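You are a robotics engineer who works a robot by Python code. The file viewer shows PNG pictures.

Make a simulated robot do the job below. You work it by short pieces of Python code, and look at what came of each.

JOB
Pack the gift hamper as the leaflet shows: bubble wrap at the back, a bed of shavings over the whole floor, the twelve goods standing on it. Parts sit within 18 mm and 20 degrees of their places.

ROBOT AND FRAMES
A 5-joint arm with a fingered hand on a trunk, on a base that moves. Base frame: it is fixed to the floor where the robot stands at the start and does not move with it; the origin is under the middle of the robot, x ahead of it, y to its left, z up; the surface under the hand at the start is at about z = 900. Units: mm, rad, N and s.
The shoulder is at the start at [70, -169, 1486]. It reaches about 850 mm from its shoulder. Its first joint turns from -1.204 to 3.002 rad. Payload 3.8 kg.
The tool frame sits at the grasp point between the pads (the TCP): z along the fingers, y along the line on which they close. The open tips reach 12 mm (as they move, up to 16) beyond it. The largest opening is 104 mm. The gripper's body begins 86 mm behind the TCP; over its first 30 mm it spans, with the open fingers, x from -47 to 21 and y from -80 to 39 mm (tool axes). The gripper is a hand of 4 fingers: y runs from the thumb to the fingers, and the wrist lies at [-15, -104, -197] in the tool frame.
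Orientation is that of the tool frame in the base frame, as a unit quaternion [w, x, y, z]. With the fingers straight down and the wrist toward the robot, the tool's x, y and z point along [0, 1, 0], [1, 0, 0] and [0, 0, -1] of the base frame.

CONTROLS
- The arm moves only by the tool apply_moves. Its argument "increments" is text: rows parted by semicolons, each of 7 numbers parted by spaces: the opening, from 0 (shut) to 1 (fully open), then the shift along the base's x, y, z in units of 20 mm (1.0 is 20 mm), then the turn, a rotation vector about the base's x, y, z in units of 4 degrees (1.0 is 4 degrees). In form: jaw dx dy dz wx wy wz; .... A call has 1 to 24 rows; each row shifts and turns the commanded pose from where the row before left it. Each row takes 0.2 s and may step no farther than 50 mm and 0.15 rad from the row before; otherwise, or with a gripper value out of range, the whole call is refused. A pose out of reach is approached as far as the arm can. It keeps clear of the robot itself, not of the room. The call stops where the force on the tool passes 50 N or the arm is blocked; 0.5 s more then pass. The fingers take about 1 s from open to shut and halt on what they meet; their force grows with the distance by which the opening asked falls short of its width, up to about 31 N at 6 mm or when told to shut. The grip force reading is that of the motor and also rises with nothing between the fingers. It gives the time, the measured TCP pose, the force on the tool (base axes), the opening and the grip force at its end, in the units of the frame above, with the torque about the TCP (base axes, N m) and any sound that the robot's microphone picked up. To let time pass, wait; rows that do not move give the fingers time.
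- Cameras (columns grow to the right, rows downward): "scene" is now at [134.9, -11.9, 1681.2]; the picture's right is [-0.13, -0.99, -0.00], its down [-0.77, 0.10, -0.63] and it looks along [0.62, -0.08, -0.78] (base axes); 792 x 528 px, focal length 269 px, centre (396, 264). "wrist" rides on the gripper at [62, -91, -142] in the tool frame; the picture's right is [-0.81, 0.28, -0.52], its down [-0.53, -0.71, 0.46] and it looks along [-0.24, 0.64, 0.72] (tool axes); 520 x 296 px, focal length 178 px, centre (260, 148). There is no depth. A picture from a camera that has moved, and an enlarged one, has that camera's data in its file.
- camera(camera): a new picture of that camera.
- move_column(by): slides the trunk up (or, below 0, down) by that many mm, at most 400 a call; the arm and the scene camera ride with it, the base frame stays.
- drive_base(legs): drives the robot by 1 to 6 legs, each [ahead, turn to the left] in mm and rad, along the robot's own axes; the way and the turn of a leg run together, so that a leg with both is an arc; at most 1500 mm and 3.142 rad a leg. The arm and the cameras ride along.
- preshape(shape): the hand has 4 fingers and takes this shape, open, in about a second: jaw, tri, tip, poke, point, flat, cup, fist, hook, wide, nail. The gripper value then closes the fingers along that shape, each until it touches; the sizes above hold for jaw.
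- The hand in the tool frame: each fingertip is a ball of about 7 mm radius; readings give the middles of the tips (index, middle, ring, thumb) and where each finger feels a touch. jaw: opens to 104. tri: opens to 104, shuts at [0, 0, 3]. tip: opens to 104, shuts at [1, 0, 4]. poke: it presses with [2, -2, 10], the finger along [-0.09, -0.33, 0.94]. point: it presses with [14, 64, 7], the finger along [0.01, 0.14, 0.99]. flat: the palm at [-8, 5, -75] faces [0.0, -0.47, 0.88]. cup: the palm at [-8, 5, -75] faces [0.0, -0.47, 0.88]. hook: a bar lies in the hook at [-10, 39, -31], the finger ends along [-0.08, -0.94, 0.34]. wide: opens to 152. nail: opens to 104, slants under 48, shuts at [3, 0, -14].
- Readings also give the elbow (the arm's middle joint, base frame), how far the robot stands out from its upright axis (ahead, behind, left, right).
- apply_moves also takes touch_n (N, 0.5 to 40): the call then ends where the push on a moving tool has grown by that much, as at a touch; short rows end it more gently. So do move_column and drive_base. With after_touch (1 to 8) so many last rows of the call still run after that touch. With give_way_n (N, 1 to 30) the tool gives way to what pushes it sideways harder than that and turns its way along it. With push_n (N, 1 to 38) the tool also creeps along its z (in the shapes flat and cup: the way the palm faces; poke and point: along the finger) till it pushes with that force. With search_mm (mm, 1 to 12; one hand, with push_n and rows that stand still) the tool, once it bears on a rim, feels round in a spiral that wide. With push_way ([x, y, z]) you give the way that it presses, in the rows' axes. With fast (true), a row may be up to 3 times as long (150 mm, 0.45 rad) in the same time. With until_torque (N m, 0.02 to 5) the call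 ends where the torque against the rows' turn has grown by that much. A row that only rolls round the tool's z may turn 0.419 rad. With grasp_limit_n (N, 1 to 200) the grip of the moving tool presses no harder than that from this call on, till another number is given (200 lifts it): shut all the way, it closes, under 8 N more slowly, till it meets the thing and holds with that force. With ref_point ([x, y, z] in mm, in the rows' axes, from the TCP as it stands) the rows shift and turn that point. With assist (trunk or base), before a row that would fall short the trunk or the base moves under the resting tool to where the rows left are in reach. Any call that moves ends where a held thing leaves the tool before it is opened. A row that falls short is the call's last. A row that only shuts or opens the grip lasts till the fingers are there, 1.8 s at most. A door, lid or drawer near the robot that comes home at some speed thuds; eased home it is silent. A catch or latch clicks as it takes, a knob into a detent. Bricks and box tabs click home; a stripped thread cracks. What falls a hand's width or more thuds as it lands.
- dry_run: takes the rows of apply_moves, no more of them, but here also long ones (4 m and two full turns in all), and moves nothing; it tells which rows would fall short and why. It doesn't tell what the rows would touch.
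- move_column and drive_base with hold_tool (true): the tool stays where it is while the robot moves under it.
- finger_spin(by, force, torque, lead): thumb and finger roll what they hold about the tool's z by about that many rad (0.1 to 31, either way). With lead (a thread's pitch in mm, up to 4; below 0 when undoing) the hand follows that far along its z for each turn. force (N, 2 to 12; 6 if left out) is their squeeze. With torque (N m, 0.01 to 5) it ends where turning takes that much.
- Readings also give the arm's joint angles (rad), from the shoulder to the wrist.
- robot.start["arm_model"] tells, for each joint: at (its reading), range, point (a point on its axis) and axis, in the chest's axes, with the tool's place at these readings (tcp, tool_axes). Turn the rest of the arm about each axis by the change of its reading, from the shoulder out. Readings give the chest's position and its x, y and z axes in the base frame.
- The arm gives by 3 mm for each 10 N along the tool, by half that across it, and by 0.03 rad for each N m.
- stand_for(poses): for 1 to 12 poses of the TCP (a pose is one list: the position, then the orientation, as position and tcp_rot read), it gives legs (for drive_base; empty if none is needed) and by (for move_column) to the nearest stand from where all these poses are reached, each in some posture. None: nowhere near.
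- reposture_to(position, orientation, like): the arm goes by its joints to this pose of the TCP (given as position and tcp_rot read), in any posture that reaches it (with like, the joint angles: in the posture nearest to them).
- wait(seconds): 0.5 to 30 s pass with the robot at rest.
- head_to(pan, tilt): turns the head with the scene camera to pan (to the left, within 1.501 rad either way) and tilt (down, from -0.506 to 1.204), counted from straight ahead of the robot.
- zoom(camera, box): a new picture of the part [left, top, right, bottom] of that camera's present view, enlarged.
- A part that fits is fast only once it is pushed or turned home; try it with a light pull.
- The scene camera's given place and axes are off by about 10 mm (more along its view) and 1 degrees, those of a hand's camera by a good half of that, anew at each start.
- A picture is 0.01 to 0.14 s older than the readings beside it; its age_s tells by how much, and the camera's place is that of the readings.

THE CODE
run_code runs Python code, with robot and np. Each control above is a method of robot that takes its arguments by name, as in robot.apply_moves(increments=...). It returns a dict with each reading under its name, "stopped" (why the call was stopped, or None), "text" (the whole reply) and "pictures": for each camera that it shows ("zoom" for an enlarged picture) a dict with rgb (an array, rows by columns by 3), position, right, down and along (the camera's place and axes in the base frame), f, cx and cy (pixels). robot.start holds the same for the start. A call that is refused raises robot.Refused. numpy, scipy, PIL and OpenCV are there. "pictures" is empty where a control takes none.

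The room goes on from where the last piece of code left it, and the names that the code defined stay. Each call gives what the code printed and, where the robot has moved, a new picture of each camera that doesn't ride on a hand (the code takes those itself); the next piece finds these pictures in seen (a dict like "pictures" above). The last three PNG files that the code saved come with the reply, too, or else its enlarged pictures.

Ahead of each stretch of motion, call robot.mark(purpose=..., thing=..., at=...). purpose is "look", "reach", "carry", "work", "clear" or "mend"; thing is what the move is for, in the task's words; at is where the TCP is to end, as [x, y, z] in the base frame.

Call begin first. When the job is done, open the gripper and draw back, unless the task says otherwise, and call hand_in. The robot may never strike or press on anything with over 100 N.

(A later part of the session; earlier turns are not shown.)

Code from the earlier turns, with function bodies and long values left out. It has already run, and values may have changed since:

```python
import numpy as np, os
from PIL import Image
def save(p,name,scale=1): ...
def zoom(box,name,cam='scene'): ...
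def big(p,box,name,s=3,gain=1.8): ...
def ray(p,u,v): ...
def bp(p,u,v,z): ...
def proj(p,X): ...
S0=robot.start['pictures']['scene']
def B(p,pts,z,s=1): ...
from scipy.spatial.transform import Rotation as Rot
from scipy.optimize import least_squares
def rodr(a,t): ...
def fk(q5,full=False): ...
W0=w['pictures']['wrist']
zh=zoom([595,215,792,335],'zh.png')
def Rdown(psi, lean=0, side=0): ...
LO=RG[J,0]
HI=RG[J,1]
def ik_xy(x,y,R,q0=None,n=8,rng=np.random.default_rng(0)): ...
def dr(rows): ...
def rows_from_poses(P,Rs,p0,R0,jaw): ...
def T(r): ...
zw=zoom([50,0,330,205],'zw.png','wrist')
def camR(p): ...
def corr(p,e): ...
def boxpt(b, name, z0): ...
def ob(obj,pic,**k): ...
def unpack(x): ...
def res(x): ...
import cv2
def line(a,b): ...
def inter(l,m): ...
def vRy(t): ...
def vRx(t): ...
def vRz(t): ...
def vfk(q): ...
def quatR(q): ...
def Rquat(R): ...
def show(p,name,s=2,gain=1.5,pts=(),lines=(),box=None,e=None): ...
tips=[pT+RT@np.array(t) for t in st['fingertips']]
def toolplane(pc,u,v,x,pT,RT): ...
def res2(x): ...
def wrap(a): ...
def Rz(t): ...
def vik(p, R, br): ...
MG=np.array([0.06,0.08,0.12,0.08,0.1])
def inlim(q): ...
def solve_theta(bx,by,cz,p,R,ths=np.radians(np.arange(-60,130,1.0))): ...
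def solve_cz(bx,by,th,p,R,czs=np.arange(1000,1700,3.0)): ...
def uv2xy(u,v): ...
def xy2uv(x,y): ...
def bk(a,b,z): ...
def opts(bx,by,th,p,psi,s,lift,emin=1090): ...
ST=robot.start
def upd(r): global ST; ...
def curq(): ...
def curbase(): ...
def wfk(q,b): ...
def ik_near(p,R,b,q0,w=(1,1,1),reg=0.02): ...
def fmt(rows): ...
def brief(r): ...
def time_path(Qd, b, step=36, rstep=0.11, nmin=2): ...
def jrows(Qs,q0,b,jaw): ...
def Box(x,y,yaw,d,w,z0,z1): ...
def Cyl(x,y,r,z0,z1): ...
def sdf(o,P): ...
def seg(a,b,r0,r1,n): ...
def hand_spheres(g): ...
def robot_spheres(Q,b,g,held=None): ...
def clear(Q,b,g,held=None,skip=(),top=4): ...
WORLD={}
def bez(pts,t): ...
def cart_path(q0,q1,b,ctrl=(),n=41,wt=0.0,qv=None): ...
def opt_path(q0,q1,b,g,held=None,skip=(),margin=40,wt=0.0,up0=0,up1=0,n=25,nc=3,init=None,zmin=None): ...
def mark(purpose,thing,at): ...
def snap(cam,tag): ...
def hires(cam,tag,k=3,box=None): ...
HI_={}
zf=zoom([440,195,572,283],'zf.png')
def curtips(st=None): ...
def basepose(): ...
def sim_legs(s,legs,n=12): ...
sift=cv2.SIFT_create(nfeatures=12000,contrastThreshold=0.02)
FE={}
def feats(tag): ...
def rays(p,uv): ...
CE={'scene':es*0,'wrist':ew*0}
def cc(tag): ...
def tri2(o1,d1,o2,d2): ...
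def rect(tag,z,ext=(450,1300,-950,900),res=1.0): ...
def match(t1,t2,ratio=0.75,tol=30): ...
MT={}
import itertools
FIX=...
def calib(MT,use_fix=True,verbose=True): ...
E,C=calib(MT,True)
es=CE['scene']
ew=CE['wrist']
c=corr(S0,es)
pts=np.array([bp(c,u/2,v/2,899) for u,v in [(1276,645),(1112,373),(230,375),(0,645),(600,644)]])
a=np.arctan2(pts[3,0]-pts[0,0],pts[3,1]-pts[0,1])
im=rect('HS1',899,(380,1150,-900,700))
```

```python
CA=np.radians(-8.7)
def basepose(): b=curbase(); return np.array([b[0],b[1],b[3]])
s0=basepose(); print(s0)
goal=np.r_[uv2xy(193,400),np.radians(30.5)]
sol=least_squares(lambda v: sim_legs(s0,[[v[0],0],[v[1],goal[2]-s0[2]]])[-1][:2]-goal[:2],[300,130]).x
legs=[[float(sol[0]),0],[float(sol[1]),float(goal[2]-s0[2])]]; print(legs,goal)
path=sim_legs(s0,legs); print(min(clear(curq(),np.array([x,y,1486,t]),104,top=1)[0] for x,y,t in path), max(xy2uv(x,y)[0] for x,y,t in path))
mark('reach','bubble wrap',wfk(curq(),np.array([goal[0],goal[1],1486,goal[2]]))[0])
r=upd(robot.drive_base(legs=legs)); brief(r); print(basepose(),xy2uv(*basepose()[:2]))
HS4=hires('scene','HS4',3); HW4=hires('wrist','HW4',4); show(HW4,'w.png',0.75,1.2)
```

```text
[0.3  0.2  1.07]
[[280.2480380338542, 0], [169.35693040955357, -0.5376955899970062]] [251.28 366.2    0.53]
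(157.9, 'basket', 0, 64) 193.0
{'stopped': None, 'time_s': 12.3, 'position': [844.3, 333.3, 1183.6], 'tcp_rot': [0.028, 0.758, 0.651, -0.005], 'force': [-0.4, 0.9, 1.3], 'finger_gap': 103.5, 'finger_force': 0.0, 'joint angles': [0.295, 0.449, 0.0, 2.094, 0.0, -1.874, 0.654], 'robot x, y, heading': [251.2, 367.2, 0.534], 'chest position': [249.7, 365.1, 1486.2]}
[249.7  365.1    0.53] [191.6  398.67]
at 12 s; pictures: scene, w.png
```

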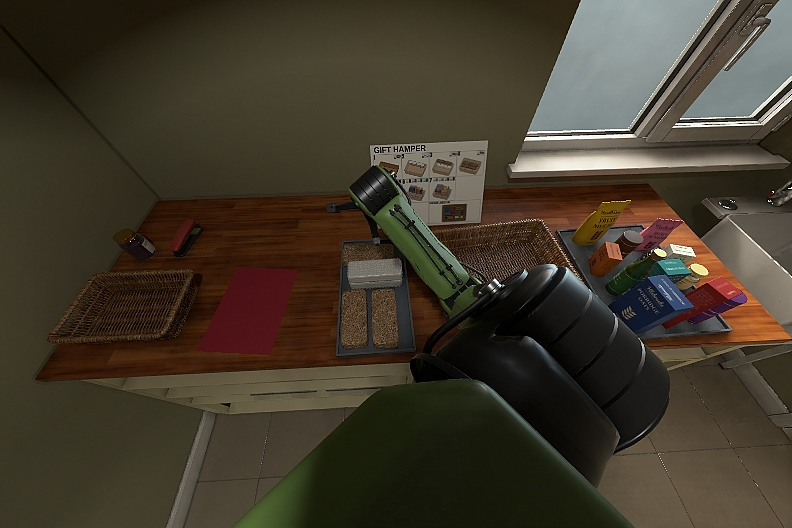

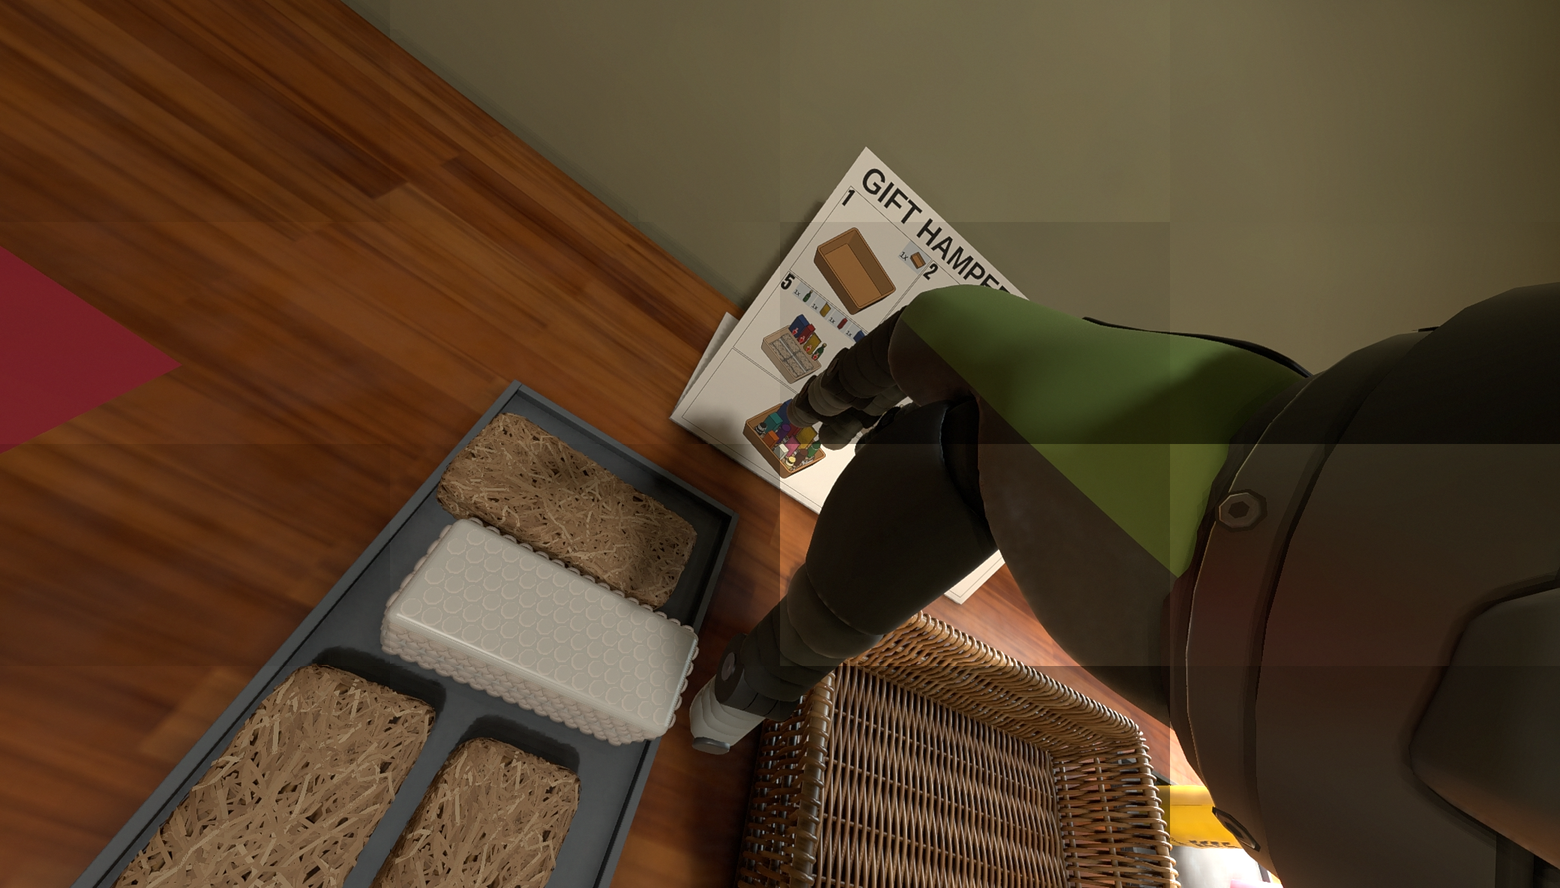

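```python
for t1,t2 in [('HS1','HS4'),('HS3','HS4'),('HW1','HS4'),('HW3','HS4'),('HS1','HW4'),('HS4','HW4'),('HW3','HW4'),('HS3','HW4')]:
    MT[t1,t2]=match(t1,t2,tol=12); print(t1,t2,len(MT[t1,t2][0]))
E,C=calib(MT,True); CE.update(E); es=CE['scene'];ew=CE['wrist']
def cloud(keys):
    out=[]
    for k in keys:
        v=MT[k]
        if len(v[0])<5: continue
        o1,d1=rays(C[k[0]],v[0]);o2,d2=rays(C[k[1]],v[1]); X1,X2,_,_=tri2(o1,d1,o2,d2)
        ok=(np.linalg.norm(X1-X2,axis=1)<1.2)&((d1*d2).sum(1)<np.cos(0.2)); out.append(((X1+X2)/2)[ok])
    return np.concatenate(out)
PC=cloud(MT.keys()); print(len(PC))
def zin(x0,x1,y0,y1):
    z=PC[(PC[:,0]>x0)&(PC[:,0]<x1)&(PC[:,1]>y0)&(PC[:,1]<y1),2]; return len(z),np.percentile(z,[10,25,50,75,90]) if len(z) else None
print('counter L',zin(600,1200,520,900),'front',zin(520,620,-300,200),'B',zin(640,780,390,450),'C',zin(630,770,305,360),'A',zin(915,970,280,420),'bw',zin(820,880,270,430),'floor',zin(720,890,-220,90))
```

```text
HS1 HS4 351
HS3 HS4 335
HW1 HS4 23
HW3 HS4 172
HS1 HW4 88
HS4 HW4 109
HW3 HW4 135
HS3 HW4 80
scene [-0.09  0.44  0.8 ] [  0.13   7.37 -16.72] sd [0.05 0.04 0.04] [0.56 0.82 0.88]
wrist [-0.4   0.47  0.02] [ 0.08  2.43 -2.66] sd [0.06 0.06 0.04] [0.53 0.59 0.98]
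{('HS1', 'HS3'): (500, 519), ('HS1', 'HW1'): (64, 67), ('HS1', 'HW3'): (179, 195), ('HS1', 'zw'): (11, 13), ('HS2', 'HS3'): (214, 234), ('HS2', 'HW1'): (51, 55), ('HS2', 'HW3'): (81, 98), ('HS2', 'zw'): (11, 14), ('HS3', 'HW1'): (55, 60), ('HS3', 'HW3'): (109, 115), ('HS3', 'zw'): (4, 7), ('HW1', 'zw'): (11, 22), ('HS1', 'HS4'): (339, 351), ('HS3', 'HS4'): (323, 335), ('HW1', 'HS4'): (16, 23), ('HW3', 'HS4'): (161, 172), ('HS1', 'HW4'): (88, 88), ('HS4', 'HW4'): (104, 109), ('HW3', 'HW4'): (109, 135), ('HS3', 'HW4'): (77, 80)}
[4.9 2.7] [0.9 0.4] [-2.7 -0.2] [-0.   1.2] [-0.5  0.5] [ 1.1 -3.1] 
1203
counter L (187, array([895.35, 896.58, 897.26, 898.06, 898.99])) front (3, array([895.78, 896.04, 896.47, 896.72, 896.87])) B (22, array([946.18, 946.89, 947.36, 947.89, 948.3 ])) C (21, array([946.6 , 947.37, 947.71, 948.37, 949.56])) A (0, None) bw (2, array([978.91, 978.95, 979.02, 979.09, 979.13])) floor (1, array([904.91, 904.91, 904.91, 904.91, 904.91]))
at 12 s; pictures: none, as the robot has not moved
```

```python
def ortho(tag,z,c,size,yaw=0,s=3,gain=1.5,grid=20,draw=()):
    # picture up = direction yaw; labels are offsets (ahead, left) from c
    p=cc(tag); a=(size[0]/2-(np.arange(int(size[0]*s))+.5)/s); l=(size[1]/2-(np.arange(int(size[1]*s))+.5)/s)
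    A,L=np.meshgrid(a,l,indexing='ij'); cs,sn=np.cos(yaw),np.sin(yaw)
    Pw=np.stack([c[0]+cs*A-sn*L,c[1]+sn*A+cs*L,0*A+z],-1); uv=proj(p,Pw)-0.5
    uv[((Pw-p['position'])@p['along'])<20]=-10
    im=cv2.remap(p['rgb'],uv[...,0].astype(np.float32),uv[...,1].astype(np.float32),cv2.INTER_CUBIC)
    im=np.ascontiguousarray(np.clip(im*float(gain),0,255).astype(np.uint8)); ov=im.copy()
    for g in range(-int(size[0]/2/grid)*grid,int(size[0]/2)+1,grid):
        y=int((size[0]/2-g)*s); cv2.line(ov,(0,y),(im.shape[1],y),(0,255,255),1); cv2.putText(im,str(g),(0,y-2),0,0.42,(0,255,255),1); cv2.putText(ov,str(g),(0,y-2),0,0.42,(0,255,255),1)
    for g in range(-int(size[1]/2/grid)*grid,int(size[1]/2)+1,grid):
        x=int((size[1]/2-g)*s); cv2.line(ov,(x,0),(x,im.shape[0]),(0,255,255),1); cv2.putText(im,str(g),(x+1,12),0,0.42,(0,255,255),1); cv2.putText(ov,str(g),(x+1,12),0,0.42,(0,255,255),1)
    im=cv2.addWeighted(im,0.72,ov,0.28,0)
    for Ln in draw:
        Ln=np.array(Ln)[:,:2]-np.array(c[:2]); pa=Ln@[cs,sn];pl=Ln@[-sn,cs]
        cv2.polylines(im,[(np.c_[(size[1]/2-pl)*s-.5,(size[0]/2-pa)*s-.5]*16).astype(np.int32)],False,(0,255,0),1,cv2.LINE_AA,4)
    return im
def tile(ims,name,cols=2):
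    rows=[np.concatenate(ims[i:i+cols]+[0*ims[0]]*(cols-len(ims[i:i+cols])),1) for i in range(0,len(ims),cols)]; Image.fromarray(np.concatenate(rows,0)).save(name)
tile([ortho(t,978,(845,335),(150,250),CA) for t in ('HS1','HS4','HW3','HW4')],'a.png')
tile([ortho(t,947,(800,350),(440,240),CA,s=2.1) for t in ('HS1','HS4','HW4')],'b.png',3)
```

```text
at 12 s; pictures: a.png, b.png
```

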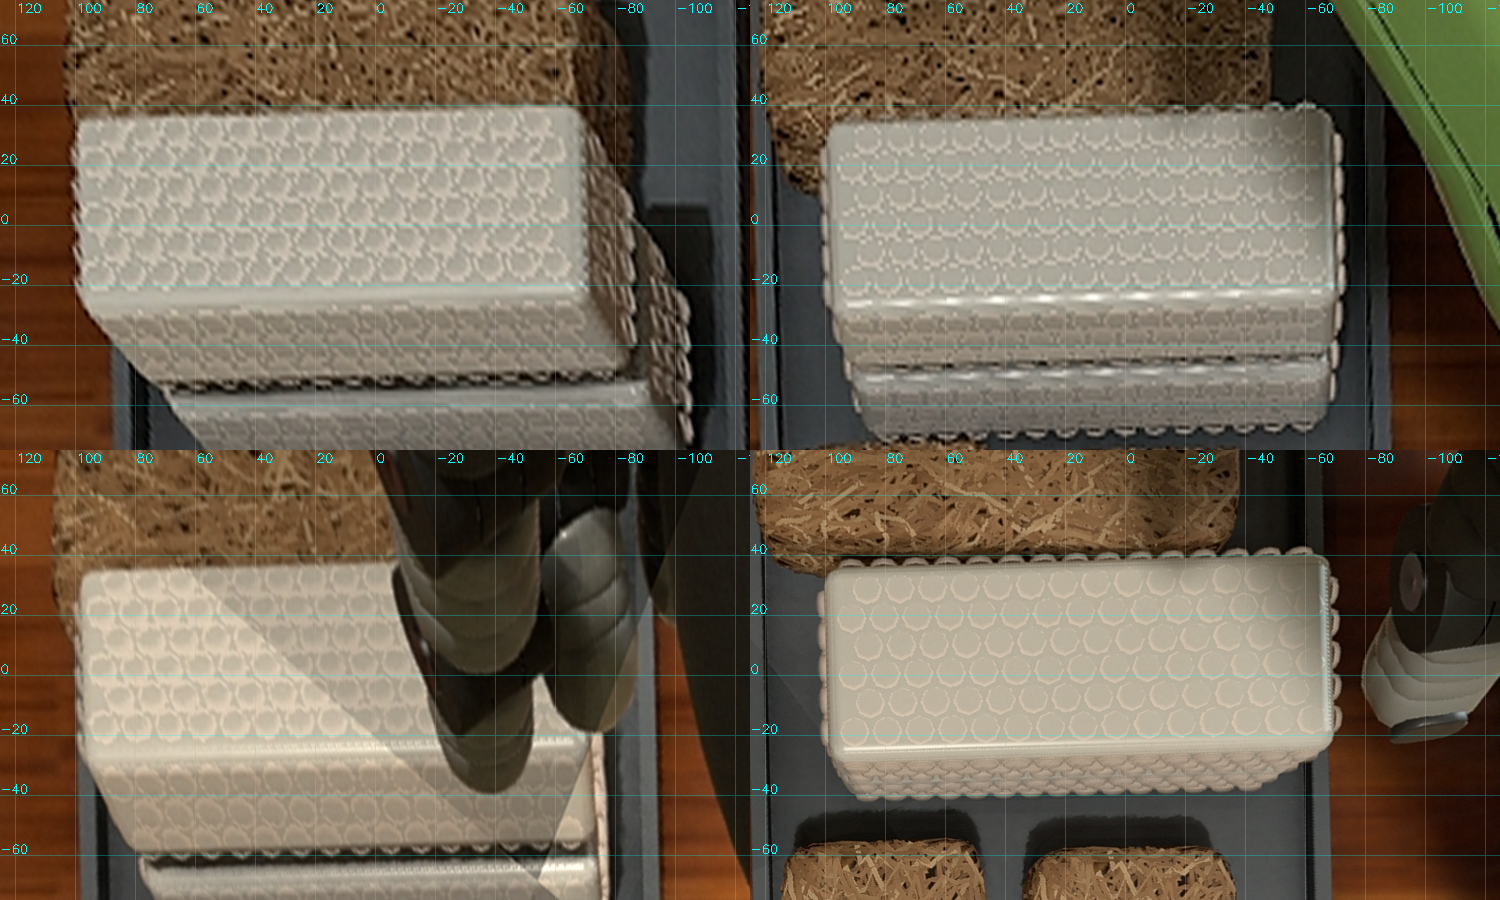

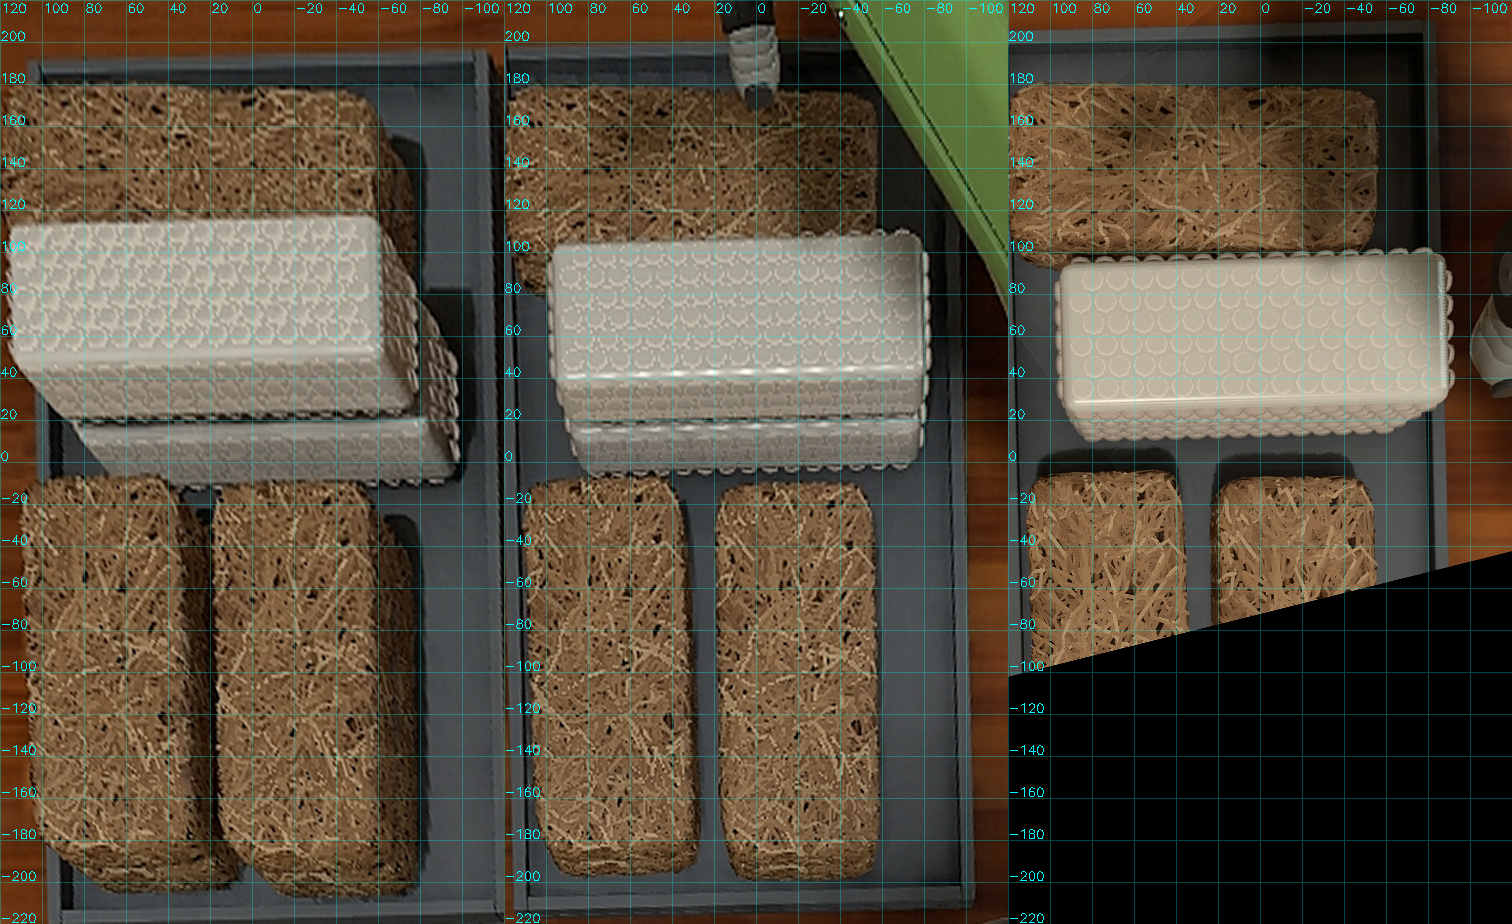

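```python
def loc(c,yaw,a,l): return np.array(c[:2],float)+Rz(yaw)[:2,:2]@[a,l]
def rectpts(c,yaw,d,w): return [loc(c,yaw,a*d/2,l*w/2) for a,l in ((1,1),(1,-1),(-1,-1),(-1,1),(1,1))]
BK=np.array([802.,-60]);BA=np.radians(-3.3)
tile([ortho(t,990,BK,(340,470),BA,s=1.65,draw=[rectpts(BK,BA,312,440),rectpts(BK,BA,282,410)]) for t in ('HS1','HS3','HW1','HW4')],'a.png')
tile([ortho(t,905,BK,(340,470),BA,s=1.65,draw=[rectpts(BK,BA,250,376)]) for t in ('HS1','HW3','HW1','HW4')],'b.png')
```

```text
at 12 s; pictures: a.png, b.png
```

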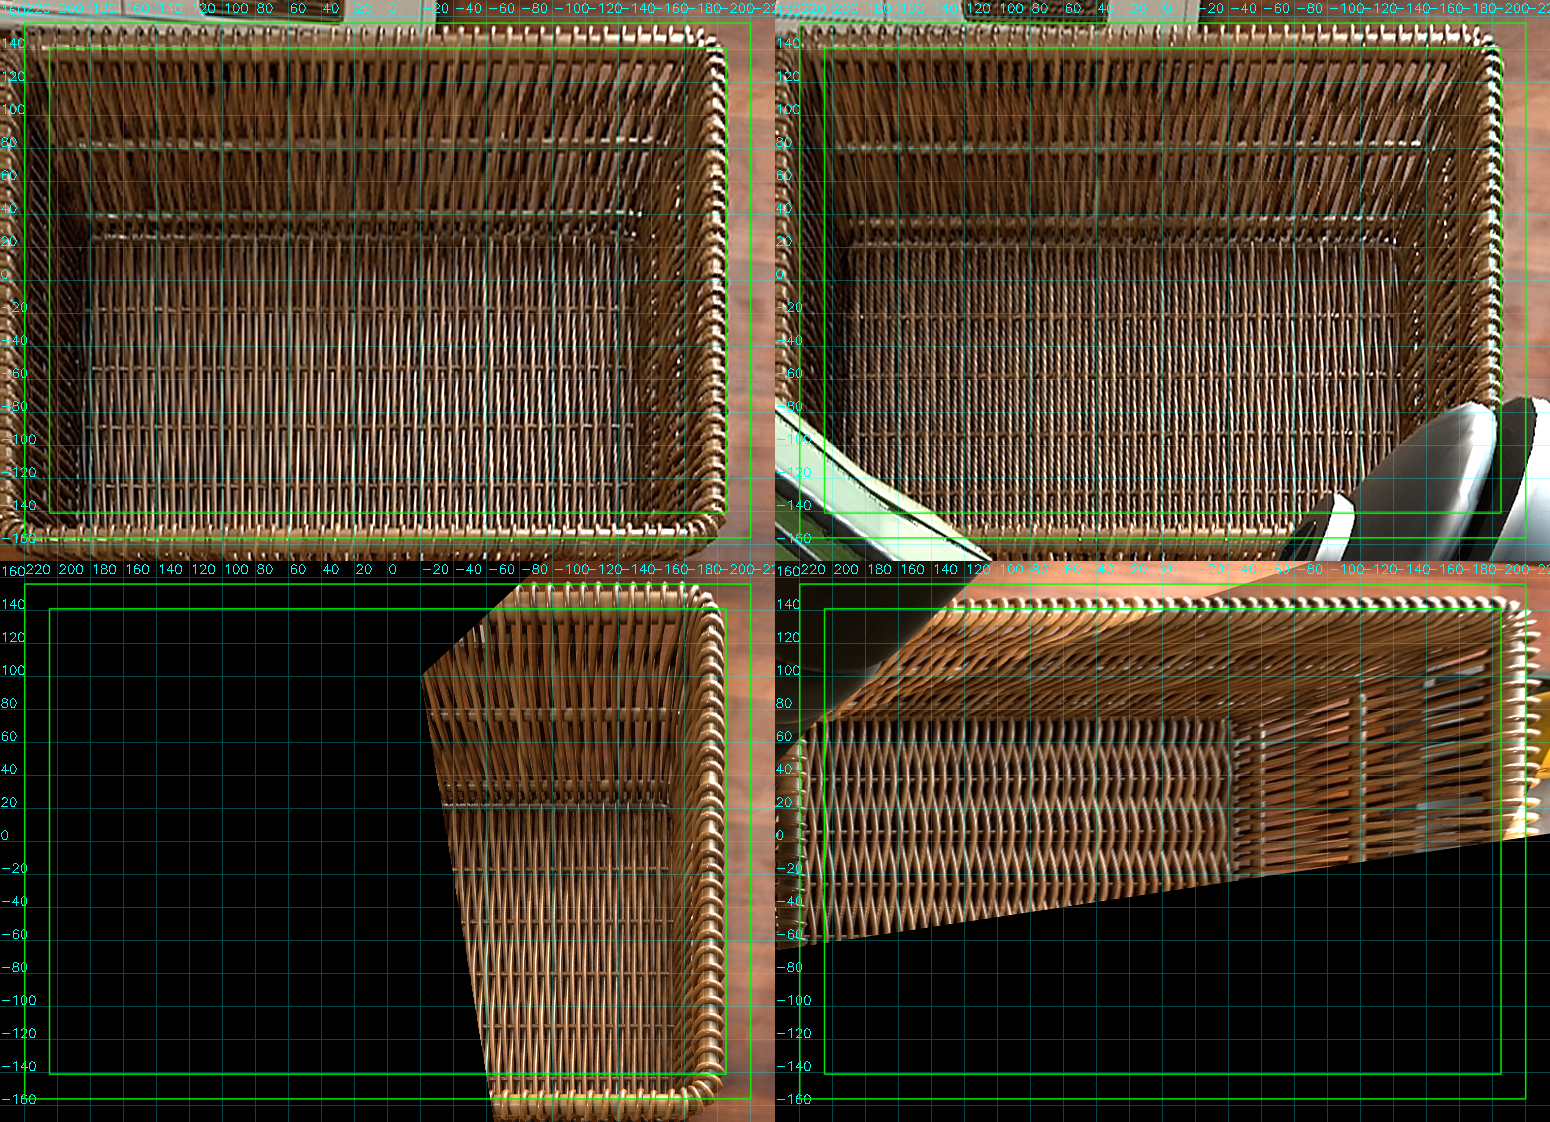

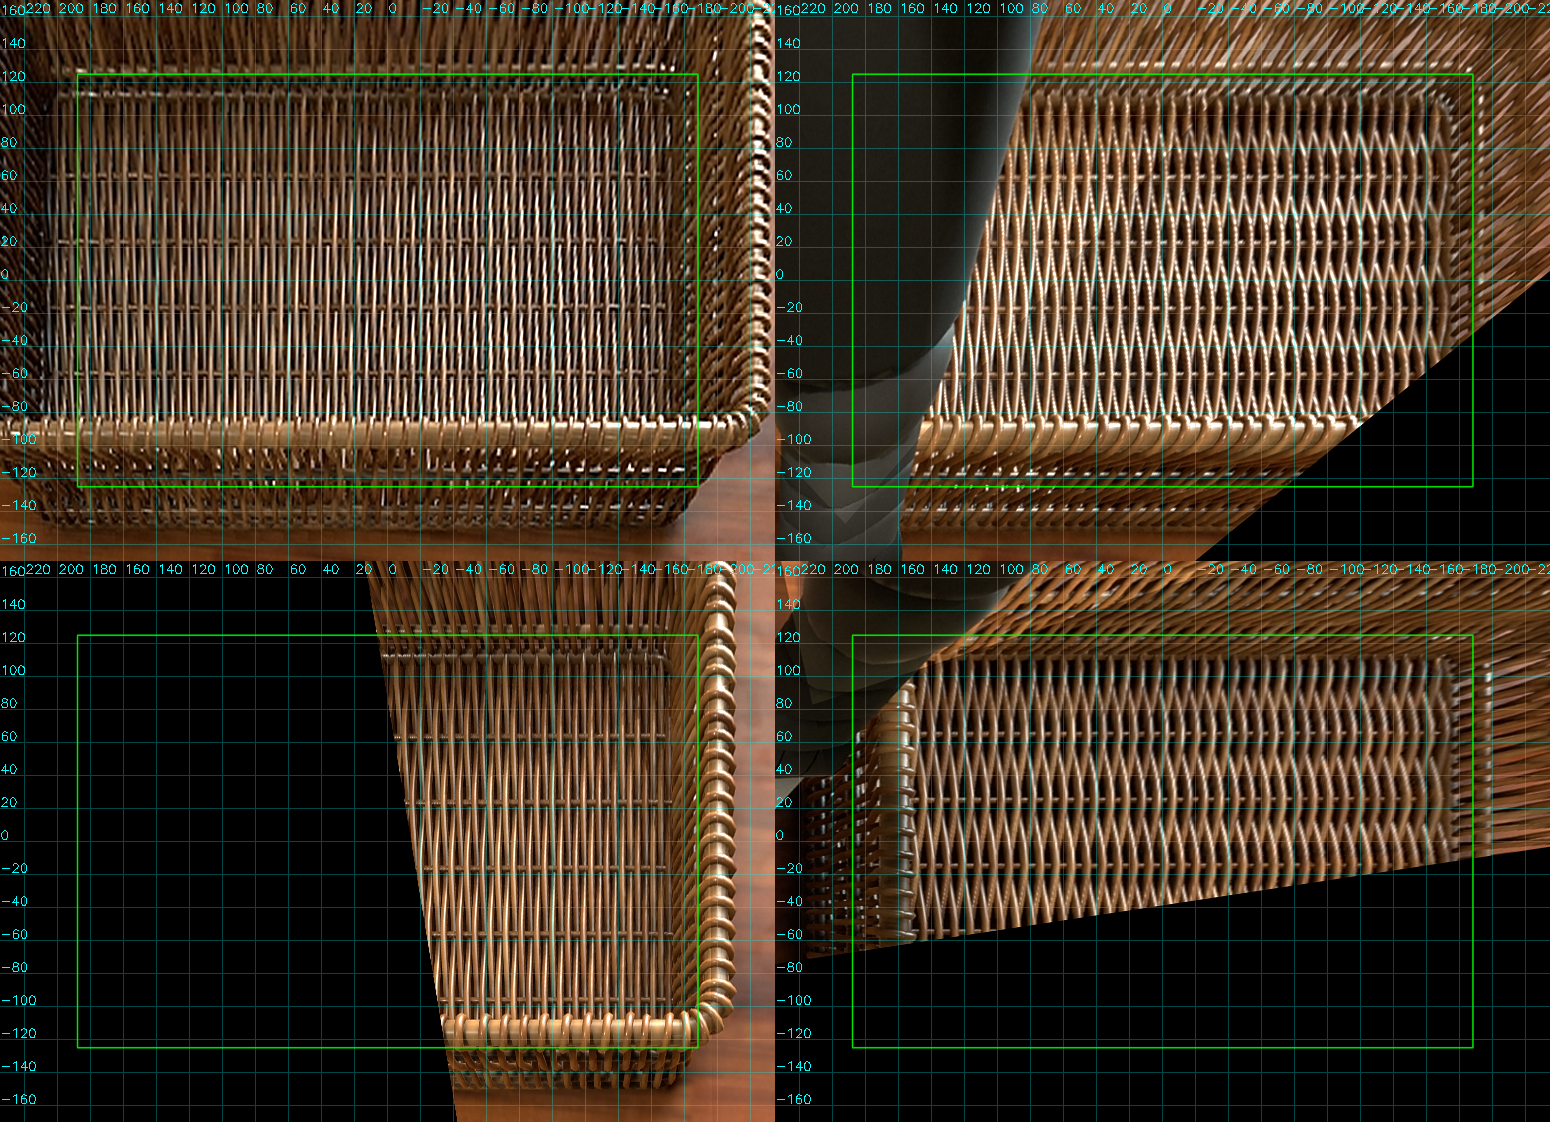

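```python
BK=loc((802,-60),BA,-10.5,17); print(BK)
tile([ortho(t,995,BK,(340,470),BA,s=1.65,grid=50,draw=[rectpts(BK,BA,312,440),rectpts(BK,BA,282,410)]) for t in ('HS1','HS4','HW1','HW4')],'a.png')
tile([ortho(t,903,BK,(340,470),BA,s=1.65,grid=50,draw=[rectpts(BK,BA,250,378),rectpts(BK,BA,268,396)]) for t in ('HS1','HW3','HW1','HW4')],'b.png')
```

```text
[792.5  -42.42]
at 12 s; pictures: a.png, b.png
```

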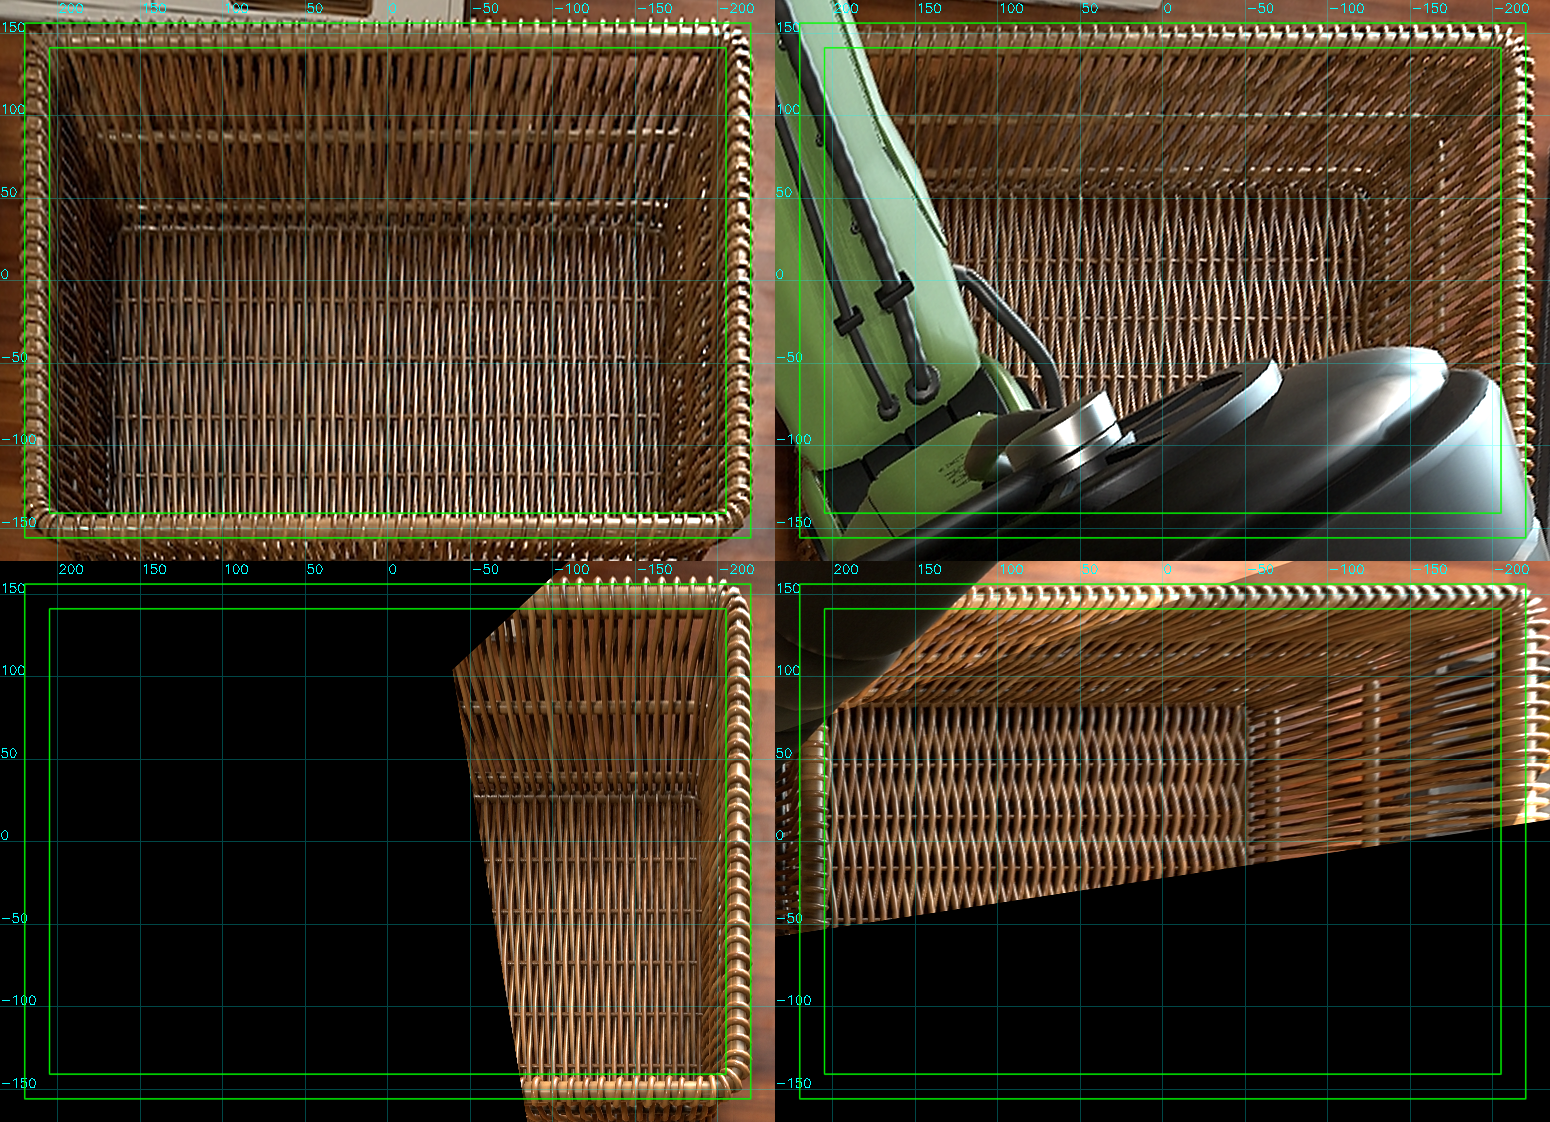

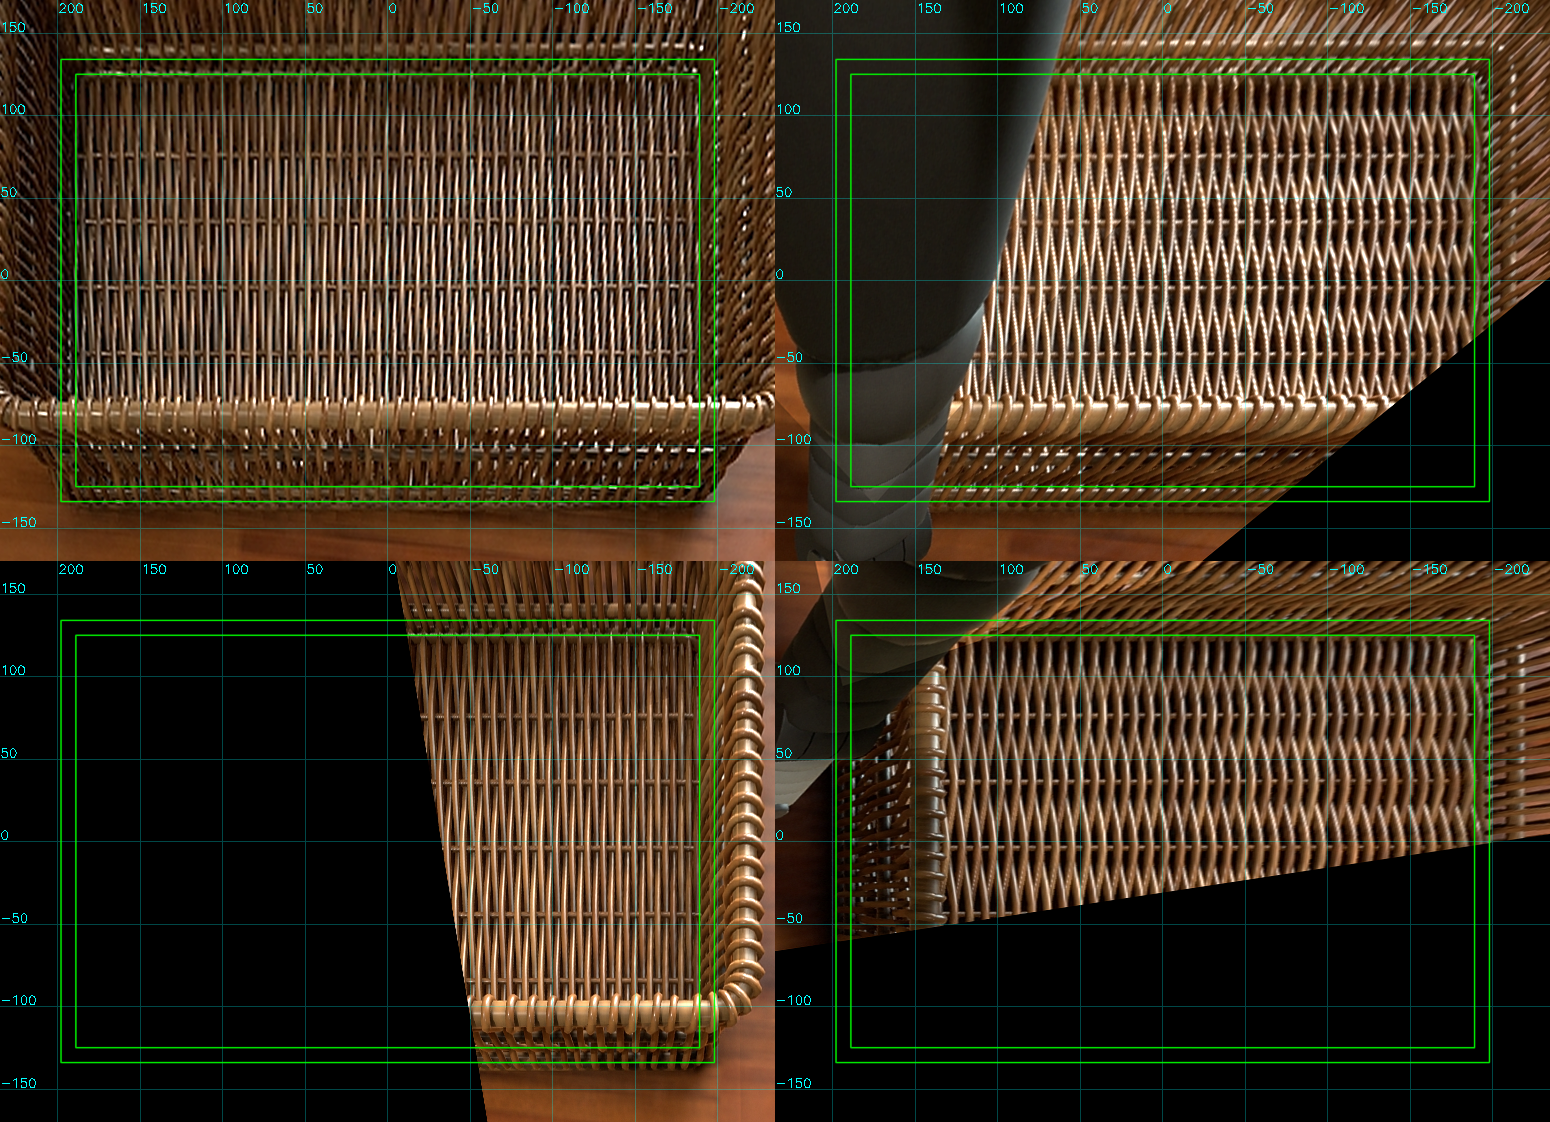

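```python
ZC=898; ZT=903; ZF=905
cx,cy=uv2xy(516+360,290); WORLD['counter']=Box(cx,cy,CA,720,2150,0,ZC+4)
cx,cy=uv2xy(1240+50,0); WORLD['wall']=Box(cx,cy,CA,100,4000,0,2500)
WORLD['basket']=dict(Box(BK[0],BK[1],BA,250,378,ZF,1000),t='k')
for k in ('bwS','A','BC'): WORLD.pop(k,None)
c=loc((845,335),CA,5.5,15.5); WORLD['bw1']=Box(*c,np.radians(-7.2),65,169,941,979); WORLD['bw2']=Box(*c,np.radians(-7.2),65,169,903,941)
for n,(a,l,dy) in {'A':(140,31,-1),'B':(-95,70,92.6),'C':(-97,-19,91.3)}.items():
    c=loc((800,350),CA,a,l)
    WORLD[n+'1']=Box(*c,CA+np.radians(dy),75,175,925,947.5); WORLD[n+'2']=Box(*c,CA+np.radians(dy),75,175,903,925)
def bk(a,b,z): return np.r_[loc(BK,BA,b,-a),z]
def grasp_pose(c,psi,z,xoff=-4,side=0,lean=0):
    R=Rdown(psi,lean,side); tx=Rdown(psi)[:,0]
    return np.r_[c[0],c[1],z]-tx*xoff,R
def cfgs(p,R,base=None,czmax=1487):
    bb=basepose() if base is None else base
    return [(c,q) for c,q in solve_cz(bb[0],bb[1],bb[2],p,R) if c<czmax and q[0]<1.5]
o=WORLD['bw1']; pG,RG_=grasp_pose((o['x'],o['y']),o['yaw'],970); print(pG,cfgs(pG,RG_))
for a in (-89,89):
    pp,RR=grasp_pose(bk(a,78,0),BA,ZF+29); print(a,pp,cfgs(pp,RR))
czG,qG=cfgs(pG,RG_)[0]; b=curbase(); bG=b.copy(); bG[2]=czG
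print(clear(qG,bG,88,top=6))
Qd=opt_path(curq(),qG,b,104); Qs=time_path(Qd,b); print(wfk(Qs,b)[0])
rows=jrows(Qs,curq(),b,np.linspace(1,0.85,len(Qs)+1)[1:]); T(dr(rows))
```

```text
[853.28 353.46 970.  ] [(np.float64(1313.534549710528), array([ 0.27,  0.39,  1.98, -1.73,  0.66]))]
-89 [875.72  45.93 934.  ] [(np.float64(1370.9719071846134), array([-1.08,  1.76,  1.51, -0.29,  2.27]))]
89 [ 865.47 -131.77  934.  ] []
[(4.8, 'bw1', 0, 36), (11.5, 'A1', 0, 10), (15.9, 'C1', 0, 33), (16.0, 'basket', 0, 66), (24.1, 'bw2', 0, 10), (26.6, 'B1', 0, 33)]
[[ 848.08  339.54 1170.07]
 [ 850.78  346.48 1156.38]
 [ 853.28  353.46 1142.67]]
every row is in reach
at 12 s; pictures: scene
```

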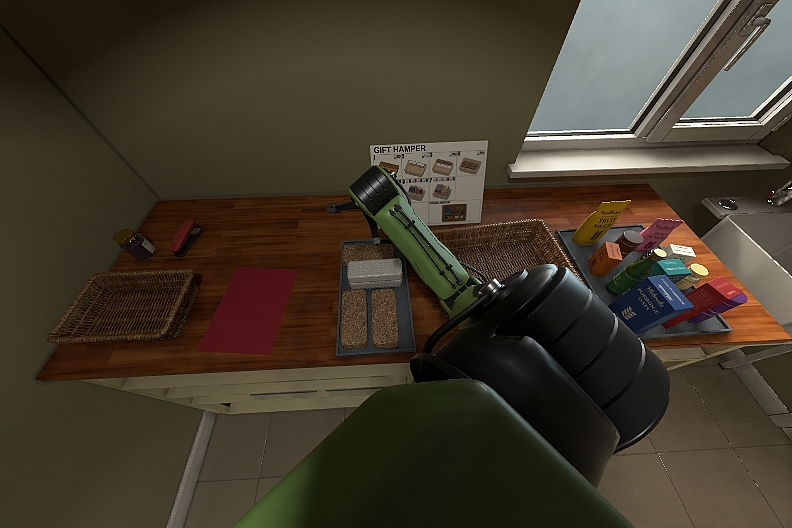

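```python
for s in (-10,-7,-5,-3,-2,0,2,3,5,7,10):
    out=[]
    for c,psi,z in (((o['x'],o['y']),o['yaw'],970),(bk(-89,78,0),BA,934),(bk(89,78,0),BA,934)):
        pp,RR=grasp_pose(c,psi,z,side=np.radians(s))
        out.append([(round(c_),q.round(2).tolist()) for c_,q in cfgs(pp,RR)])
    print(s,out)
```

```text
-10 [[], [], []]
-7 [[], [], []]
-5 [[], [], []]
-3 [[], [], []]
-2 [[], [], []]
0 [[(1314, [0.27, 0.39, 1.98, -1.73, 0.66])], [(1371, [-1.08, 1.76, 1.51, -0.29, 2.27])], []]
2 [[(1364, [0.18, 0.38, 1.9, -1.55, 0.71])], [(1369, [-1.05, 1.73, 1.5, -0.25, 2.25])], []]
3 [[(1386, [0.15, 0.37, 1.86, -1.47, 0.72])], [(1369, [-1.04, 1.71, 1.49, -0.23, 2.24])], []]
5 [[(1427, [0.1, 0.36, 1.76, -1.31, 0.75])], [(1368, [-1.01, 1.68, 1.48, -0.19, 2.22])], []]
7 [[(1467, [0.07, 0.34, 1.65, -1.15, 0.78])], [(1366, [-0.99, 1.65, 1.46, -0.15, 2.21])], [(1334, [-0.94, 1.49, 0.86, 0.46, 2.04])]]
10 [[], [], [(1324, [-0.92, 1.49, 0.81, 0.54, 2.06])]]
at 12 s; pictures: none, as the robot has not moved
```

```python
def vline(q,b,h,n=9,w=(1,1,1)):
    p,R,_,_=wfk(q,b); out=[q]
    for d in np.linspace(0,h,n)[1:]: out.append(ik_near(p+[0,0,d],R,b,out[-1],w=w))
    return np.array(out)
def plan(q0,q1,b,g,h0=0,h1=0,held=None,skip=(),margin=35,wt=0.0,n=27,zmin=None,nc=2,init=None):
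    L0=vline(q0,b,h0) if h0 else q0[None]; L1=(vline(q1,b,h1) if h1 else q1[None])[::-1]
    a,e=L0[-1],L1[0]; t=np.linspace(0,1,n)
    t0=(L0[-1]-L0[-2])/(h0/8) if h0 else None; t1=(L1[0]-L1[1])/(h1/8) if h1 else None
    p0,R0,_,_=wfk(a,b);p1,R1,_,_=wfk(e,b); u0=wfk(q0,b)[1].T@[0,0,1.];u1=wfk(q1,b)[1].T@[0,0,1.]; U=u0[None]*(1-t[:,None])+u1[None]*t[:,None]
    gg=np.max(g); lin=np.linspace(a,e,n); C_,r_=robot_spheres(lin,b,gg,held)
    obs=[o for k,o in WORLD.items() if k not in skip and (sdf(o,C_)-r_).min()<260] or [WORLD['counter']]
    def dist(Q):
        C,r=robot_spheres(Q,b,gg,held); return np.stack([(sdf(o,C)-r).min(1) for o in obs],1)
    d0=dist(a)[0];d1=dist(e)[0]
    need=np.minimum(margin,np.minimum(d0[None]+t[:,None]*160,d1[None]+(1-t[:,None])*160)-1)
    L=np.linspace(a,e,nc+4)
    def ctrl(x):
        c=x[:5*(nc+2)].reshape(-1,5).copy()
        if h0: c[0]=a+t0*np.exp(x[-2])*12
        if h1: c[-1]=e+t1*np.exp(x[-1])*12
        return [a,*c,e]
    def f(x):
        Q=bez(ctrl(x),t); P,R,E,W=wfk(Q,b); dP=np.diff(P,axis=0)
        r=[dP.ravel()/40,np.diff(Q,axis=0).ravel()*6,np.diff(P,2,axis=0).ravel()/15,np.maximum(need-dist(Q),0).ravel()/4,
           np.maximum(LO+MG*0.6-Q,0).ravel()*60,np.maximum(Q-HI+MG*0.6,0).ravel()*60,wt*np.einsum('nij,nj->ni',R,U)[:,:2].ravel(),x[-2:]*0.5,(x[:-2]-L[1:-1].ravel())*0.01]
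        if zmin is not None: r.append(np.maximum(np.minimum(zmin,np.minimum(p0[2]+t*500,p1[2]+(1-t)*500))-P[:,2],0)/8)
        return np.concatenate(r)
    s=least_squares(f,np.r_[(L[1:-1] if init is None else init).ravel(),0,0],max_nfev=40)
    return np.concatenate([L0[:-1],bez(ctrl(s.x),np.linspace(0,1,81)),L1[1:]])
def side_for(c,psi,z,cz,base=None,rng=(-20,25),xoff=-4,lean=0,qref=None):
    bb=basepose() if base is None else base; out=[]
    ss=np.radians(np.arange(rng[0],rng[1],0.5)); Rb=Rz(-bb[2])
    for br in (0,1):
        def ev(s):
            p,R=grasp_pose(c,psi,z,xoff,s,lean); return vik(Rb@(p-[bb[0],bb[1],cz]),Rb@R,br)
        V=[ev(s) for s in ss]
        for i in range(len(ss)-1):
            if V[i][2] and V[i+1][2] and V[i][1]*V[i+1][1]<0:
                s=ss[i]+(ss[i+1]-ss[i])*V[i][1]/(V[i][1]-V[i+1][1]); q,e,v=ev(s)
                if inlim(q) and q[0]<1.5: out.append((s,q))
    return out
def report(Qs,b,Rref):
    P,R,E,_=wfk(Qs,b); print(np.c_[P,np.degrees(Rot.from_matrix(R@Rref.T).as_rotvec()),E[:,2]].round(1))
b=curbase(); sl=side_for((o['x'],o['y']),o['yaw'],970,b[2]); print(sl); sG,qG=sl[0]; RG_=wfk(qG,b)[1]
print(clear(qG,b,88,top=6))
Qd=plan(curq(),qG,b,88,h1=50); Qs=time_path(Qd,b,step=30); report(Qs,b,RG_); print(clear(Qd,b,88,top=5))
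rows=jrows(Qs,curq(),b,np.interp(np.arange(len(Qs)),[-1,3],[1,0.86])); T(dr(rows))
```

```text
[(np.float64(0.13825176100006975), array([ 0.06,  0.33,  1.59, -1.08,  0.78]))]
[(4.7, 'bw1', 0, 36), (10.0, 'A1', 0, 21), (15.9, 'C1', 0, 33), (22.9, 'bw2', 0, 21), (26.4, 'B1', 0, 33), (32.5, 'A2', 0, 21)]
[[ 847.2  335.1 1166.7   -9.9   -0.1   -1.4 1197.8]
 [ 850.1  339.  1140.6   -8.7    0.1   -1.2 1191.6]
 [ 851.8  342.5 1114.3   -7.4    0.3   -1.  1186.1]
 [ 852.8  345.8 1087.9   -5.9    0.3   -0.9 1181.3]
 [ 853.4  349.2 1061.5   -4.1    0.    -0.8 1177. ]
 [ 853.5  352.3 1035.1   -2.1   -0.6   -0.8 1173.2]
 [ 853.3  353.5 1008.6   -0.8   -0.6   -0.6 1170.4]
 [ 853.3  353.5  982.    -0.2   -0.2   -0.2 1168.4]
 [ 853.3  353.5  970.     0.     0.    -0.  1167.6]]
[(4.7, 'bw1', 88, 36), (10.0, 'A1', 88, 21), (15.9, 'C1', 88, 33), (22.9, 'bw2', 88, 21), (26.4, 'B1', 88, 33)]
every row is in reach
at 12 s; pictures: scene
```

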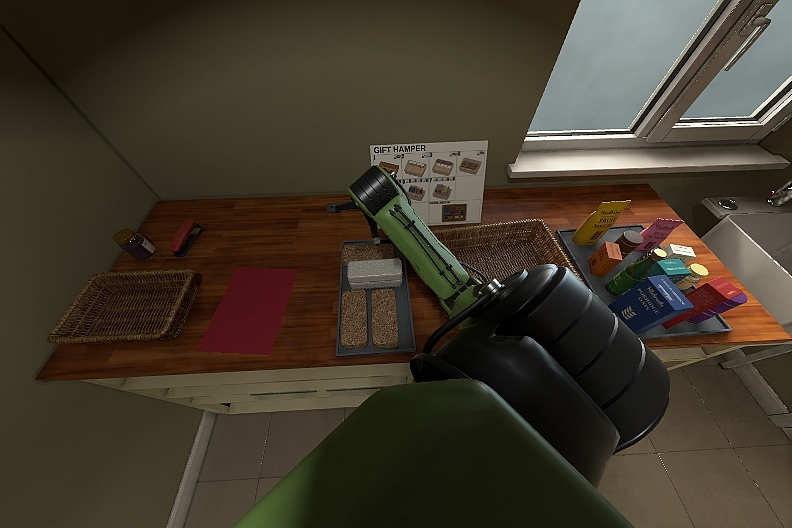

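```python
mark('reach','bubble wrap',wfk(qG,b)[0])
r=upd(robot.apply_moves(increments=fmt(rows))); brief(r); print(r['fingertips']); print('want',wfk(qG,b)[0],qG)
def look(tagS=None,tagW=None,c=None,half=45):
    # sharp close-ups of the hand from both cameras
    c=np.array(ST['position']) if c is None else c
    s=robot.camera(camera='scene')['pictures']['scene']; s['cam']='scene'; u,v=proj(cc(s),c)
    u=np.clip(u,half*1.5,792-half*1.5);v=np.clip(v,half,528-half)
    z=robot.zoom(camera='scene',box=[float(u-half*1.5),float(v-half),float(u+half*1.5),float(v+half)])['pictures']['zoom']; z['cam']='scene'; z['st']=ST
    w=hires('wrist',tagW or 'w',3,box=(60,0,400,296))
    HI_[tagS or 's']=z
    A=np.clip(z['rgb']*1.5,0,255).astype(np.uint8); Bm=cv2.resize(np.clip(w['rgb']*1.2,0,255).astype(np.uint8),None,fx=792/1040,fy=792/1040,interpolation=cv2.INTER_AREA)
    im=np.zeros((max(A.shape[0],Bm.shape[0]),1584,3),np.uint8); im[:A.shape[0],:792]=A; im[:Bm.shape[0],792:]=Bm; Image.fromarray(im).save('look.png')
    return z,w
look();
```

```text
{'stopped': None, 'time_s': 14.6, 'position': [851.8, 352.9, 968.6], 'tcp_rot': [-0.047, 0.748, 0.66, 0.052], 'force': [0.3, -0.2, 0.0], 'finger_gap': 90.7, 'finger_force': 0.0, 'joint angles': [0.063, 0.328, 0.0, 1.588, 0.0, -1.075, 0.784], 'robot x, y, heading': [251.1, 367.1, 0.534], 'chest position': [249.6, 365.7, 1486.5]}
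   joints allow a turn about the tool's z of : [0.0, 0.0]
[[6.3, 50.8, 3.5], [-11.4, 52.4, 3.7], [-26.9, 52.5, -0.1], [0.2, -52.7, 3.0]]
want [853.28 353.46 970.  ] [ 0.06  0.33  1.59 -1.08  0.78]
at 15 s; pictures: scene, look.png
```

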